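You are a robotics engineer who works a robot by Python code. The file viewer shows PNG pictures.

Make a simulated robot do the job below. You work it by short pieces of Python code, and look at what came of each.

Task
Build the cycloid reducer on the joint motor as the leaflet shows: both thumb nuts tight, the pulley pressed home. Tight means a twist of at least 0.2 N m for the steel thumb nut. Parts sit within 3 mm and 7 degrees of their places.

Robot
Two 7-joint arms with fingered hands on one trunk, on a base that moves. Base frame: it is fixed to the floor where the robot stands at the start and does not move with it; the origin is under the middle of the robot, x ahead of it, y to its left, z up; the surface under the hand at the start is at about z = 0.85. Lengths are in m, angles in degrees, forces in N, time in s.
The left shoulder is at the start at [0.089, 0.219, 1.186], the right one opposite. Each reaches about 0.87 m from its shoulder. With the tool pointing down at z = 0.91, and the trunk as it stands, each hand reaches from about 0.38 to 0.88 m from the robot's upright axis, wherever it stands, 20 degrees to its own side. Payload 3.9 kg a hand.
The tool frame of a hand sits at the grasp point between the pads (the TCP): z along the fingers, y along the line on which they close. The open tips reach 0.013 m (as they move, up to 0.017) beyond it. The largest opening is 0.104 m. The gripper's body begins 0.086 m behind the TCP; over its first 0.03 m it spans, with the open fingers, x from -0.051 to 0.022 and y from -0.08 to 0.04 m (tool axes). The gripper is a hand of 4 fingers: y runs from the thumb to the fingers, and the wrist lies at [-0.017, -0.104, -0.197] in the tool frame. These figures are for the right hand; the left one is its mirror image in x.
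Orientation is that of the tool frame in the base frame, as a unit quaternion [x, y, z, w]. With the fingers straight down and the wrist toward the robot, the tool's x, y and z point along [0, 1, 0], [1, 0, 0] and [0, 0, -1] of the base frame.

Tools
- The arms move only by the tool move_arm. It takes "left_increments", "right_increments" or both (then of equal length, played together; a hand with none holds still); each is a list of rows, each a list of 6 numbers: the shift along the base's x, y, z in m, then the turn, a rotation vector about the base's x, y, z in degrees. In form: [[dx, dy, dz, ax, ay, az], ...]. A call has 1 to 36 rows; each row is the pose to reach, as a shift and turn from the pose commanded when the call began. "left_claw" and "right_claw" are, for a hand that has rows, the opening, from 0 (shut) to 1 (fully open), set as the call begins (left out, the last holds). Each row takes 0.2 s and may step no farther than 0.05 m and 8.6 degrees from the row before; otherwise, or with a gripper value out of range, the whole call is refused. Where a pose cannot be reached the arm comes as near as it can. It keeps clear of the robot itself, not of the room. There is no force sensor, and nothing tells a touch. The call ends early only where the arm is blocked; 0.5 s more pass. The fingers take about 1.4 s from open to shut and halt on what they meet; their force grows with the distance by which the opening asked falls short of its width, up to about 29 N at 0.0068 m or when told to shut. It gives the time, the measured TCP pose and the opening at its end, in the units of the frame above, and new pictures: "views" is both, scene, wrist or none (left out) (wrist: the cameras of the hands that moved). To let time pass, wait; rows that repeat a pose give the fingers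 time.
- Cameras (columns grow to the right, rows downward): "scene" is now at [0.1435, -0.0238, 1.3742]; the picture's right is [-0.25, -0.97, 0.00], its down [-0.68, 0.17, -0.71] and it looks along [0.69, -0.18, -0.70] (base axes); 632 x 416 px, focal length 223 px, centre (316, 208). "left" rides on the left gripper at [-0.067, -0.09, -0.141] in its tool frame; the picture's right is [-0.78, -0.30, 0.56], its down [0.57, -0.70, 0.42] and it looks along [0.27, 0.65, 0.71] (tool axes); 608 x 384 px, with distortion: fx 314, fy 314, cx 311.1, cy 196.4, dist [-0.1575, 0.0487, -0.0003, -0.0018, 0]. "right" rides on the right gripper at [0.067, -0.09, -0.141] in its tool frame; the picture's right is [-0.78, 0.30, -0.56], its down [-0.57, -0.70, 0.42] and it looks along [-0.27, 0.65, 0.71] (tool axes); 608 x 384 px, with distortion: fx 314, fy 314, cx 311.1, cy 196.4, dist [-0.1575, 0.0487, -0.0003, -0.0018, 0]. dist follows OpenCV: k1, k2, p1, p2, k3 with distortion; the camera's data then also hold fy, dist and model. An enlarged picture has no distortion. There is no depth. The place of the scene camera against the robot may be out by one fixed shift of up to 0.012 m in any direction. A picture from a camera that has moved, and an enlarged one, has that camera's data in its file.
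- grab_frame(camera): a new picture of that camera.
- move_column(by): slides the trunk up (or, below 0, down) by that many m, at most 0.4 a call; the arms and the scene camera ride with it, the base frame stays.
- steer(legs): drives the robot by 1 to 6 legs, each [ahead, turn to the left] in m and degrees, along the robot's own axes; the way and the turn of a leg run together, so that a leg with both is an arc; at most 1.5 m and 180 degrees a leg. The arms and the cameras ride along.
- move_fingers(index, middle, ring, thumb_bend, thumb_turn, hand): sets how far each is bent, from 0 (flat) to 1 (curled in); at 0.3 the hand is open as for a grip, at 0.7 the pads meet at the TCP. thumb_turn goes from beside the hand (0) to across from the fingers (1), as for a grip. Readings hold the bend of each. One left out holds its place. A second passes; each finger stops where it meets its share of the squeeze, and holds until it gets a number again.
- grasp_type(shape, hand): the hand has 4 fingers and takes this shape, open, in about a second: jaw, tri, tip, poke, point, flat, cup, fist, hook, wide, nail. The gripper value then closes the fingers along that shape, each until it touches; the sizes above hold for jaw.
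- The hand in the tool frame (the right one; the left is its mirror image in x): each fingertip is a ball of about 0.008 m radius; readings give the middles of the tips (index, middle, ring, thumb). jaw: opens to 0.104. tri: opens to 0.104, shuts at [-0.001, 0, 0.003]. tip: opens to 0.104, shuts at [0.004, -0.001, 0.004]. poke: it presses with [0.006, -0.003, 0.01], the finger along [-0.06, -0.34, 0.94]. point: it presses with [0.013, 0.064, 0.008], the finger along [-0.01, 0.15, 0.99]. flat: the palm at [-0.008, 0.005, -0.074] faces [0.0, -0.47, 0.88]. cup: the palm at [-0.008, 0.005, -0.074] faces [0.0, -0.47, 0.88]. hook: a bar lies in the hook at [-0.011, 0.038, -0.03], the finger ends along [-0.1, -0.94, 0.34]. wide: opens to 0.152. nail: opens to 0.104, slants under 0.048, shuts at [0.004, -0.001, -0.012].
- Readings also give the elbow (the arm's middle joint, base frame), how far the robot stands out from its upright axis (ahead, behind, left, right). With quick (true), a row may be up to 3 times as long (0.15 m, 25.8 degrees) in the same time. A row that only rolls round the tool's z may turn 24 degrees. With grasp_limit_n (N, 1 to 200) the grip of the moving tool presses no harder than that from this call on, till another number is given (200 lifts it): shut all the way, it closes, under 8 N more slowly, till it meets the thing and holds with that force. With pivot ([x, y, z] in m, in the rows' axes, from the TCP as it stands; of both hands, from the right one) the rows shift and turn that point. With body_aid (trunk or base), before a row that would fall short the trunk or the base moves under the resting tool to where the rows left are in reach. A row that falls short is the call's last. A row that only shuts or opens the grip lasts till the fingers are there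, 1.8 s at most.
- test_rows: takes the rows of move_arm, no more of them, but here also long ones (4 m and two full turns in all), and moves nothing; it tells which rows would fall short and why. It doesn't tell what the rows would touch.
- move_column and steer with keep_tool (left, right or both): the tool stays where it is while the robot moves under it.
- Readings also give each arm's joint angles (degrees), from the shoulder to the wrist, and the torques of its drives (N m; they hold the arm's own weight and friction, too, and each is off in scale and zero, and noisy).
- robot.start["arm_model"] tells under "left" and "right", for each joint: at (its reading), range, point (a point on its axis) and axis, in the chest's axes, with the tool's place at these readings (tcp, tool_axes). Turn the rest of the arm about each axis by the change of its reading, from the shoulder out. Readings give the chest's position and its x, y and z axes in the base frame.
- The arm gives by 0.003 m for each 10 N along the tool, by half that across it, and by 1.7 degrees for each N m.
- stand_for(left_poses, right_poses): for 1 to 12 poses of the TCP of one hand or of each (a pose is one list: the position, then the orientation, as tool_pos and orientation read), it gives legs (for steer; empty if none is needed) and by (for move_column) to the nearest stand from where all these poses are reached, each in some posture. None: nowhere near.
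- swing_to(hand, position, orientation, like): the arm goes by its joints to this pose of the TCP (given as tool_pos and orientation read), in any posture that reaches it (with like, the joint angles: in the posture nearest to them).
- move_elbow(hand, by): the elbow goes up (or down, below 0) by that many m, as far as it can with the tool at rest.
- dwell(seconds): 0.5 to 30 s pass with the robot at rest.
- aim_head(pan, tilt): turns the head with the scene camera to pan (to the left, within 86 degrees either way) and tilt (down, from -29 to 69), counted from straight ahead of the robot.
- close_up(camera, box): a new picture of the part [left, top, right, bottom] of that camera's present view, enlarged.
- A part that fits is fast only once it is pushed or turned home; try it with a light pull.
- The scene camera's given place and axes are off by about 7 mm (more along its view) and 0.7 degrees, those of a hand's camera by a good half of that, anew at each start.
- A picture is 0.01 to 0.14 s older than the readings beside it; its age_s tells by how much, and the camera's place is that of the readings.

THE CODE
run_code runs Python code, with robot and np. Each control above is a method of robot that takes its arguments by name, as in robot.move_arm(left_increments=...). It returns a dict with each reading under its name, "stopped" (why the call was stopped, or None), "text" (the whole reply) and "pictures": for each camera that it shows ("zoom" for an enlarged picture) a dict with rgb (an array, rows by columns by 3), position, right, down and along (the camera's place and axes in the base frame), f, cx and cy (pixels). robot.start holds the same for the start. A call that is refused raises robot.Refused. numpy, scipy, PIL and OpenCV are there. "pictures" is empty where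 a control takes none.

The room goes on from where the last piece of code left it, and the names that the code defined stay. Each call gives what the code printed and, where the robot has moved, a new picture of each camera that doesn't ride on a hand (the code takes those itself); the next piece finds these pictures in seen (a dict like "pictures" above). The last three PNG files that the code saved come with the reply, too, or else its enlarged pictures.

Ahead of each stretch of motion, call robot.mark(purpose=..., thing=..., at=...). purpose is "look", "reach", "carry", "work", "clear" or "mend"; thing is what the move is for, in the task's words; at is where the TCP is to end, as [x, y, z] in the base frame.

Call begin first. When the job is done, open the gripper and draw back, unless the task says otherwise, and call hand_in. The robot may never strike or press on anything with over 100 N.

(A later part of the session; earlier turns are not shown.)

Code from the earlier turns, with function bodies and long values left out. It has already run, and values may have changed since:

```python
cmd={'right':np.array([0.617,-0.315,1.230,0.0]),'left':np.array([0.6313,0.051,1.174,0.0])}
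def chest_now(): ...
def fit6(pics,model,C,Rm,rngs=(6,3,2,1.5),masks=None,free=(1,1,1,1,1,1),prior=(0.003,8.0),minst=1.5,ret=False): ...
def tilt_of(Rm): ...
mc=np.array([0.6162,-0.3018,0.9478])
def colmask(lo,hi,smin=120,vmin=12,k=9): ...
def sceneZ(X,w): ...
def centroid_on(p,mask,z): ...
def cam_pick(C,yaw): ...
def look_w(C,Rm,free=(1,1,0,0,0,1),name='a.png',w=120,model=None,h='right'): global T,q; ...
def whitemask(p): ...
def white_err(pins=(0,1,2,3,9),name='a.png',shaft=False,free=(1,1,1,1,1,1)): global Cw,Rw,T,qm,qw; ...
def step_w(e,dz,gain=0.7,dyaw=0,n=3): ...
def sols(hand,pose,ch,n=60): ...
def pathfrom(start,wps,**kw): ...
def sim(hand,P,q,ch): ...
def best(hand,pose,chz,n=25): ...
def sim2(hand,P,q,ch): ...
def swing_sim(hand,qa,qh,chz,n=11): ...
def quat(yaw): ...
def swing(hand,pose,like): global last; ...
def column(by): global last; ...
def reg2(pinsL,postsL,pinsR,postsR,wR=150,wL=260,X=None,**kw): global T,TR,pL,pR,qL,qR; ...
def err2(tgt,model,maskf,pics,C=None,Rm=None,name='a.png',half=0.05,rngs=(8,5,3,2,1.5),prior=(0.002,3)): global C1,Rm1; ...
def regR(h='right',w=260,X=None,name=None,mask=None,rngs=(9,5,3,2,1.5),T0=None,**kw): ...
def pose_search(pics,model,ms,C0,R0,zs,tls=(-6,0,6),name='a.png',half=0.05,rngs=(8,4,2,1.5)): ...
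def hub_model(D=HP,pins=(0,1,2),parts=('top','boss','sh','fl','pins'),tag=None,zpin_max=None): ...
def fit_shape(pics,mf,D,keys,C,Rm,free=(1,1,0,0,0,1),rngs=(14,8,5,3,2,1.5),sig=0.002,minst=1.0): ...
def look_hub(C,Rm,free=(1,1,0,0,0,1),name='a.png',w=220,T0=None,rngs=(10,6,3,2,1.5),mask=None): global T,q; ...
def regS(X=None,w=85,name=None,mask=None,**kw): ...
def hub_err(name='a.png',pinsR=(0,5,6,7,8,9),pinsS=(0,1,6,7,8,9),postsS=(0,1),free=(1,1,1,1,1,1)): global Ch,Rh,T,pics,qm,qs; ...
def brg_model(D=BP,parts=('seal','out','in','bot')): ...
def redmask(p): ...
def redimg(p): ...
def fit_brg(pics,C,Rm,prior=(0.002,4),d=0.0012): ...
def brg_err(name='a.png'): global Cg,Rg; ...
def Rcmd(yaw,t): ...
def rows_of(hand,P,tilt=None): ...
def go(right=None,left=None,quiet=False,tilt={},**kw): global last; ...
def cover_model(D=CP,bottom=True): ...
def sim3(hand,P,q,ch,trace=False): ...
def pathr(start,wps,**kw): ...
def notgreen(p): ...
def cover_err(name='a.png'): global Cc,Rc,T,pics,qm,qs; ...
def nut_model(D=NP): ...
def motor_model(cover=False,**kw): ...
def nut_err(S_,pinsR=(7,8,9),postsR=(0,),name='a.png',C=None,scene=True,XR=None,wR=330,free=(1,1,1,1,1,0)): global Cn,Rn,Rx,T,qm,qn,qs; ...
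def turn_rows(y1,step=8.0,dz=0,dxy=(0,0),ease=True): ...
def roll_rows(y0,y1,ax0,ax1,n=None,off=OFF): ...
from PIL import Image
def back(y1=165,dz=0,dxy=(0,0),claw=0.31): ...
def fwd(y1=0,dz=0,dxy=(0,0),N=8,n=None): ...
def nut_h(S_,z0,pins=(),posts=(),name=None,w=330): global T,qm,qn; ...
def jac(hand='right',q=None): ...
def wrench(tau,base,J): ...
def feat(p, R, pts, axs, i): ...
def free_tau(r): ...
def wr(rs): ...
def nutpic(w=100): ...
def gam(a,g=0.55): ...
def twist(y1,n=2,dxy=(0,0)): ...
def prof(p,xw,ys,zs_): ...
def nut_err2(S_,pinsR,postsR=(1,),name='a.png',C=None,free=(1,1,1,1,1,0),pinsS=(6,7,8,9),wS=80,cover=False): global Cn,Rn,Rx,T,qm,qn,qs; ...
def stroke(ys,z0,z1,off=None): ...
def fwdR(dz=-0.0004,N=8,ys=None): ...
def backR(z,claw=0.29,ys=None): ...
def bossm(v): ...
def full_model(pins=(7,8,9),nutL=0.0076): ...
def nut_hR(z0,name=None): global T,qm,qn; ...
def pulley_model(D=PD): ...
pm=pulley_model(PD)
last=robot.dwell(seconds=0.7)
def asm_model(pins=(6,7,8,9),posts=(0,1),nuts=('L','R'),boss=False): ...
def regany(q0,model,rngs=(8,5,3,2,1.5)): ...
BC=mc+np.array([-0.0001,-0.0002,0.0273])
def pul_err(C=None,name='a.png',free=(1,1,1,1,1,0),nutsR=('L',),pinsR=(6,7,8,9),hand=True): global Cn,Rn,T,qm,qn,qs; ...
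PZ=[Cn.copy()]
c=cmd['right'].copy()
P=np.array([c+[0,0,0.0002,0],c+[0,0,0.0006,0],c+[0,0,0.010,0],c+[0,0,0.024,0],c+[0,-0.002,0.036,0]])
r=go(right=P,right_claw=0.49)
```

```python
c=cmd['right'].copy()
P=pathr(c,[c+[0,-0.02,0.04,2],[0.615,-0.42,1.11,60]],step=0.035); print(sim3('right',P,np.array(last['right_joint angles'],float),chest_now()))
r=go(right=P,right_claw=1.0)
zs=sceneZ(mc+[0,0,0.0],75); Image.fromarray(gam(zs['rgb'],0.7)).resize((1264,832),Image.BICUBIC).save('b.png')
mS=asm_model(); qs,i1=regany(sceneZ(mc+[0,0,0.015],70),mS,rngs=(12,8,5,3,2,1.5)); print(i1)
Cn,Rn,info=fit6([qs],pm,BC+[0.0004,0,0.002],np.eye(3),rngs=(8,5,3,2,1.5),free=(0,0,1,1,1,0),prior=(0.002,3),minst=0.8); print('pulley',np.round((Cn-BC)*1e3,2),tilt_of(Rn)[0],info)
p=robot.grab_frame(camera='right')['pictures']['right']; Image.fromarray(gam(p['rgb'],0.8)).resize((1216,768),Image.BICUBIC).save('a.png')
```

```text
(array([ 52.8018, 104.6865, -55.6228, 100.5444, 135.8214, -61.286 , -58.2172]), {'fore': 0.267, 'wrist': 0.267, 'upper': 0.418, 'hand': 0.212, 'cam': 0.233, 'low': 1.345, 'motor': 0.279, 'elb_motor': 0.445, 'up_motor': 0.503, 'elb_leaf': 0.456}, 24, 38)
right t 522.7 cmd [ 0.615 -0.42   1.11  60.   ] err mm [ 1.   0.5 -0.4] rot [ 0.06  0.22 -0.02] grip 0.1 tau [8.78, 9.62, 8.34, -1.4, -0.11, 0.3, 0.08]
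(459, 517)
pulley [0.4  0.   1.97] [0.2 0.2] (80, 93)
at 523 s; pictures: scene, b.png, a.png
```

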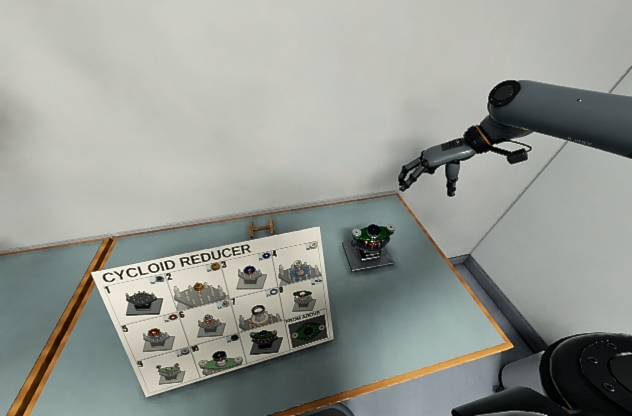

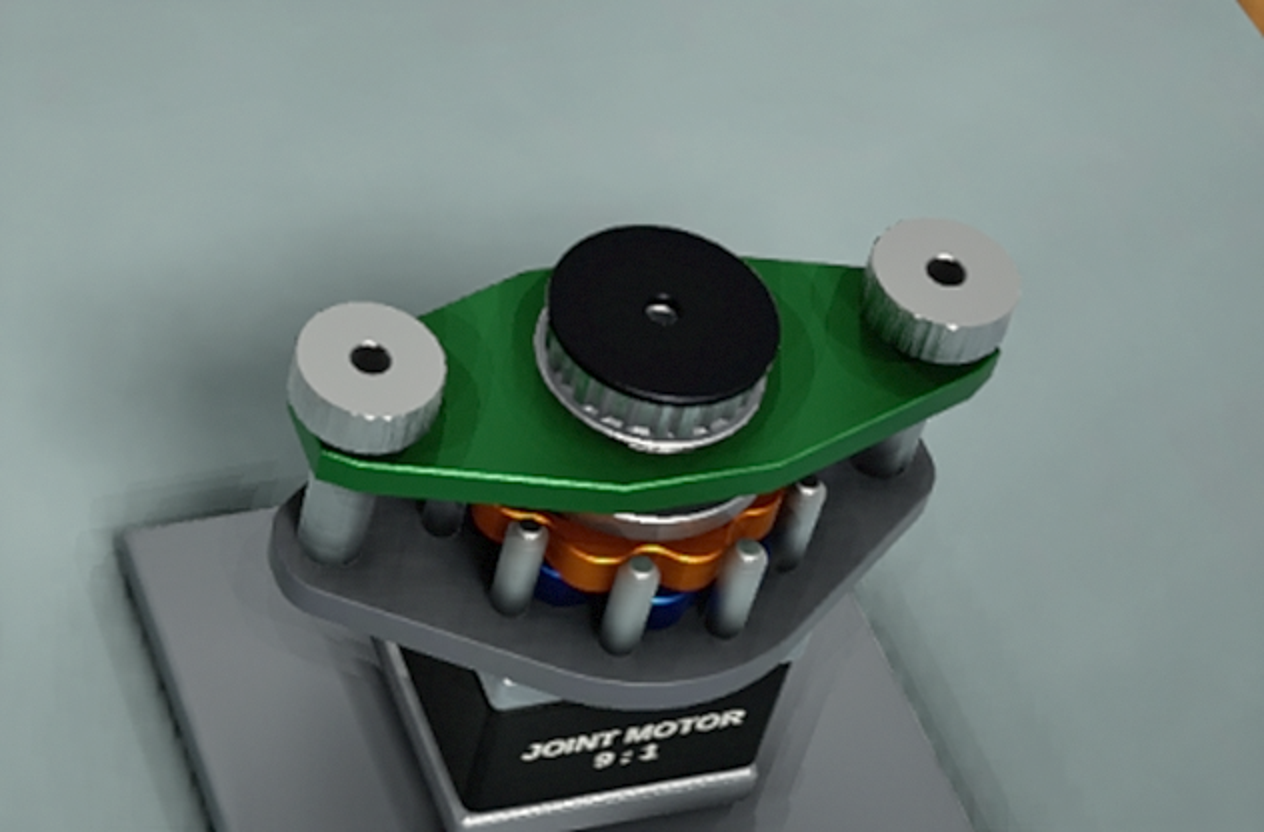

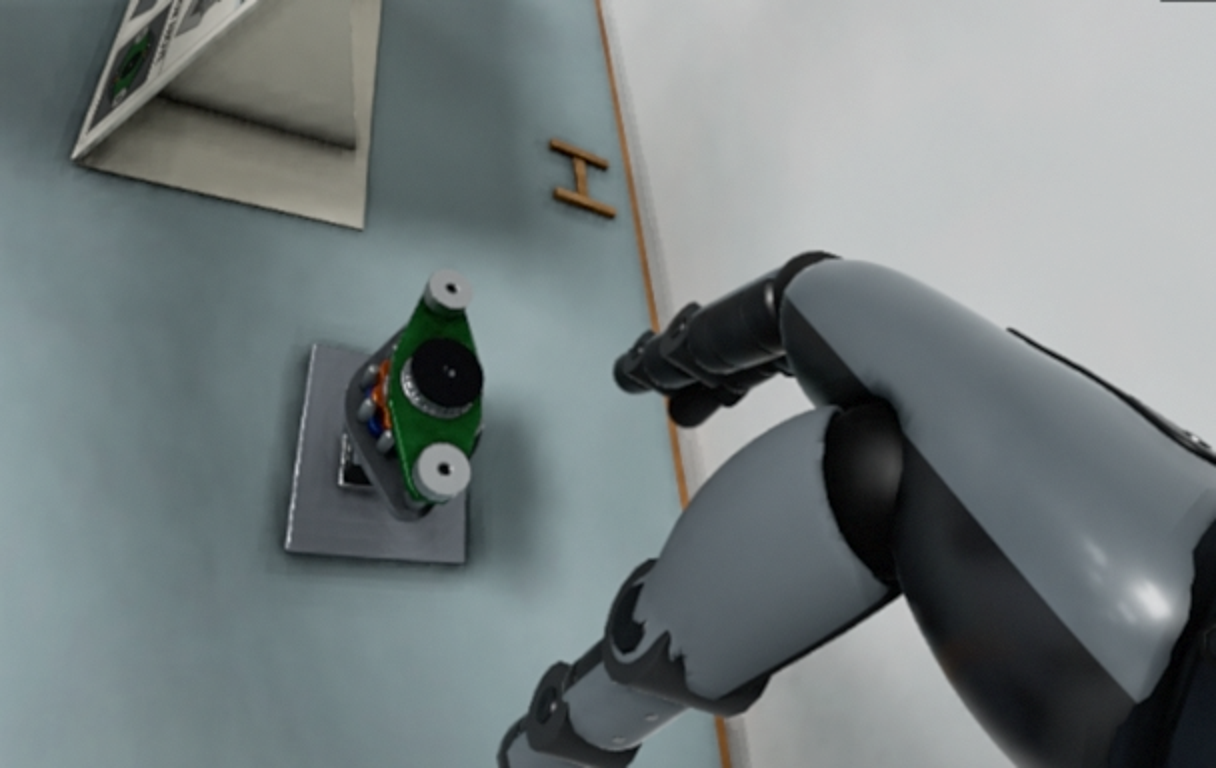

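Request:
hand_in()

```text
Handed in.
```

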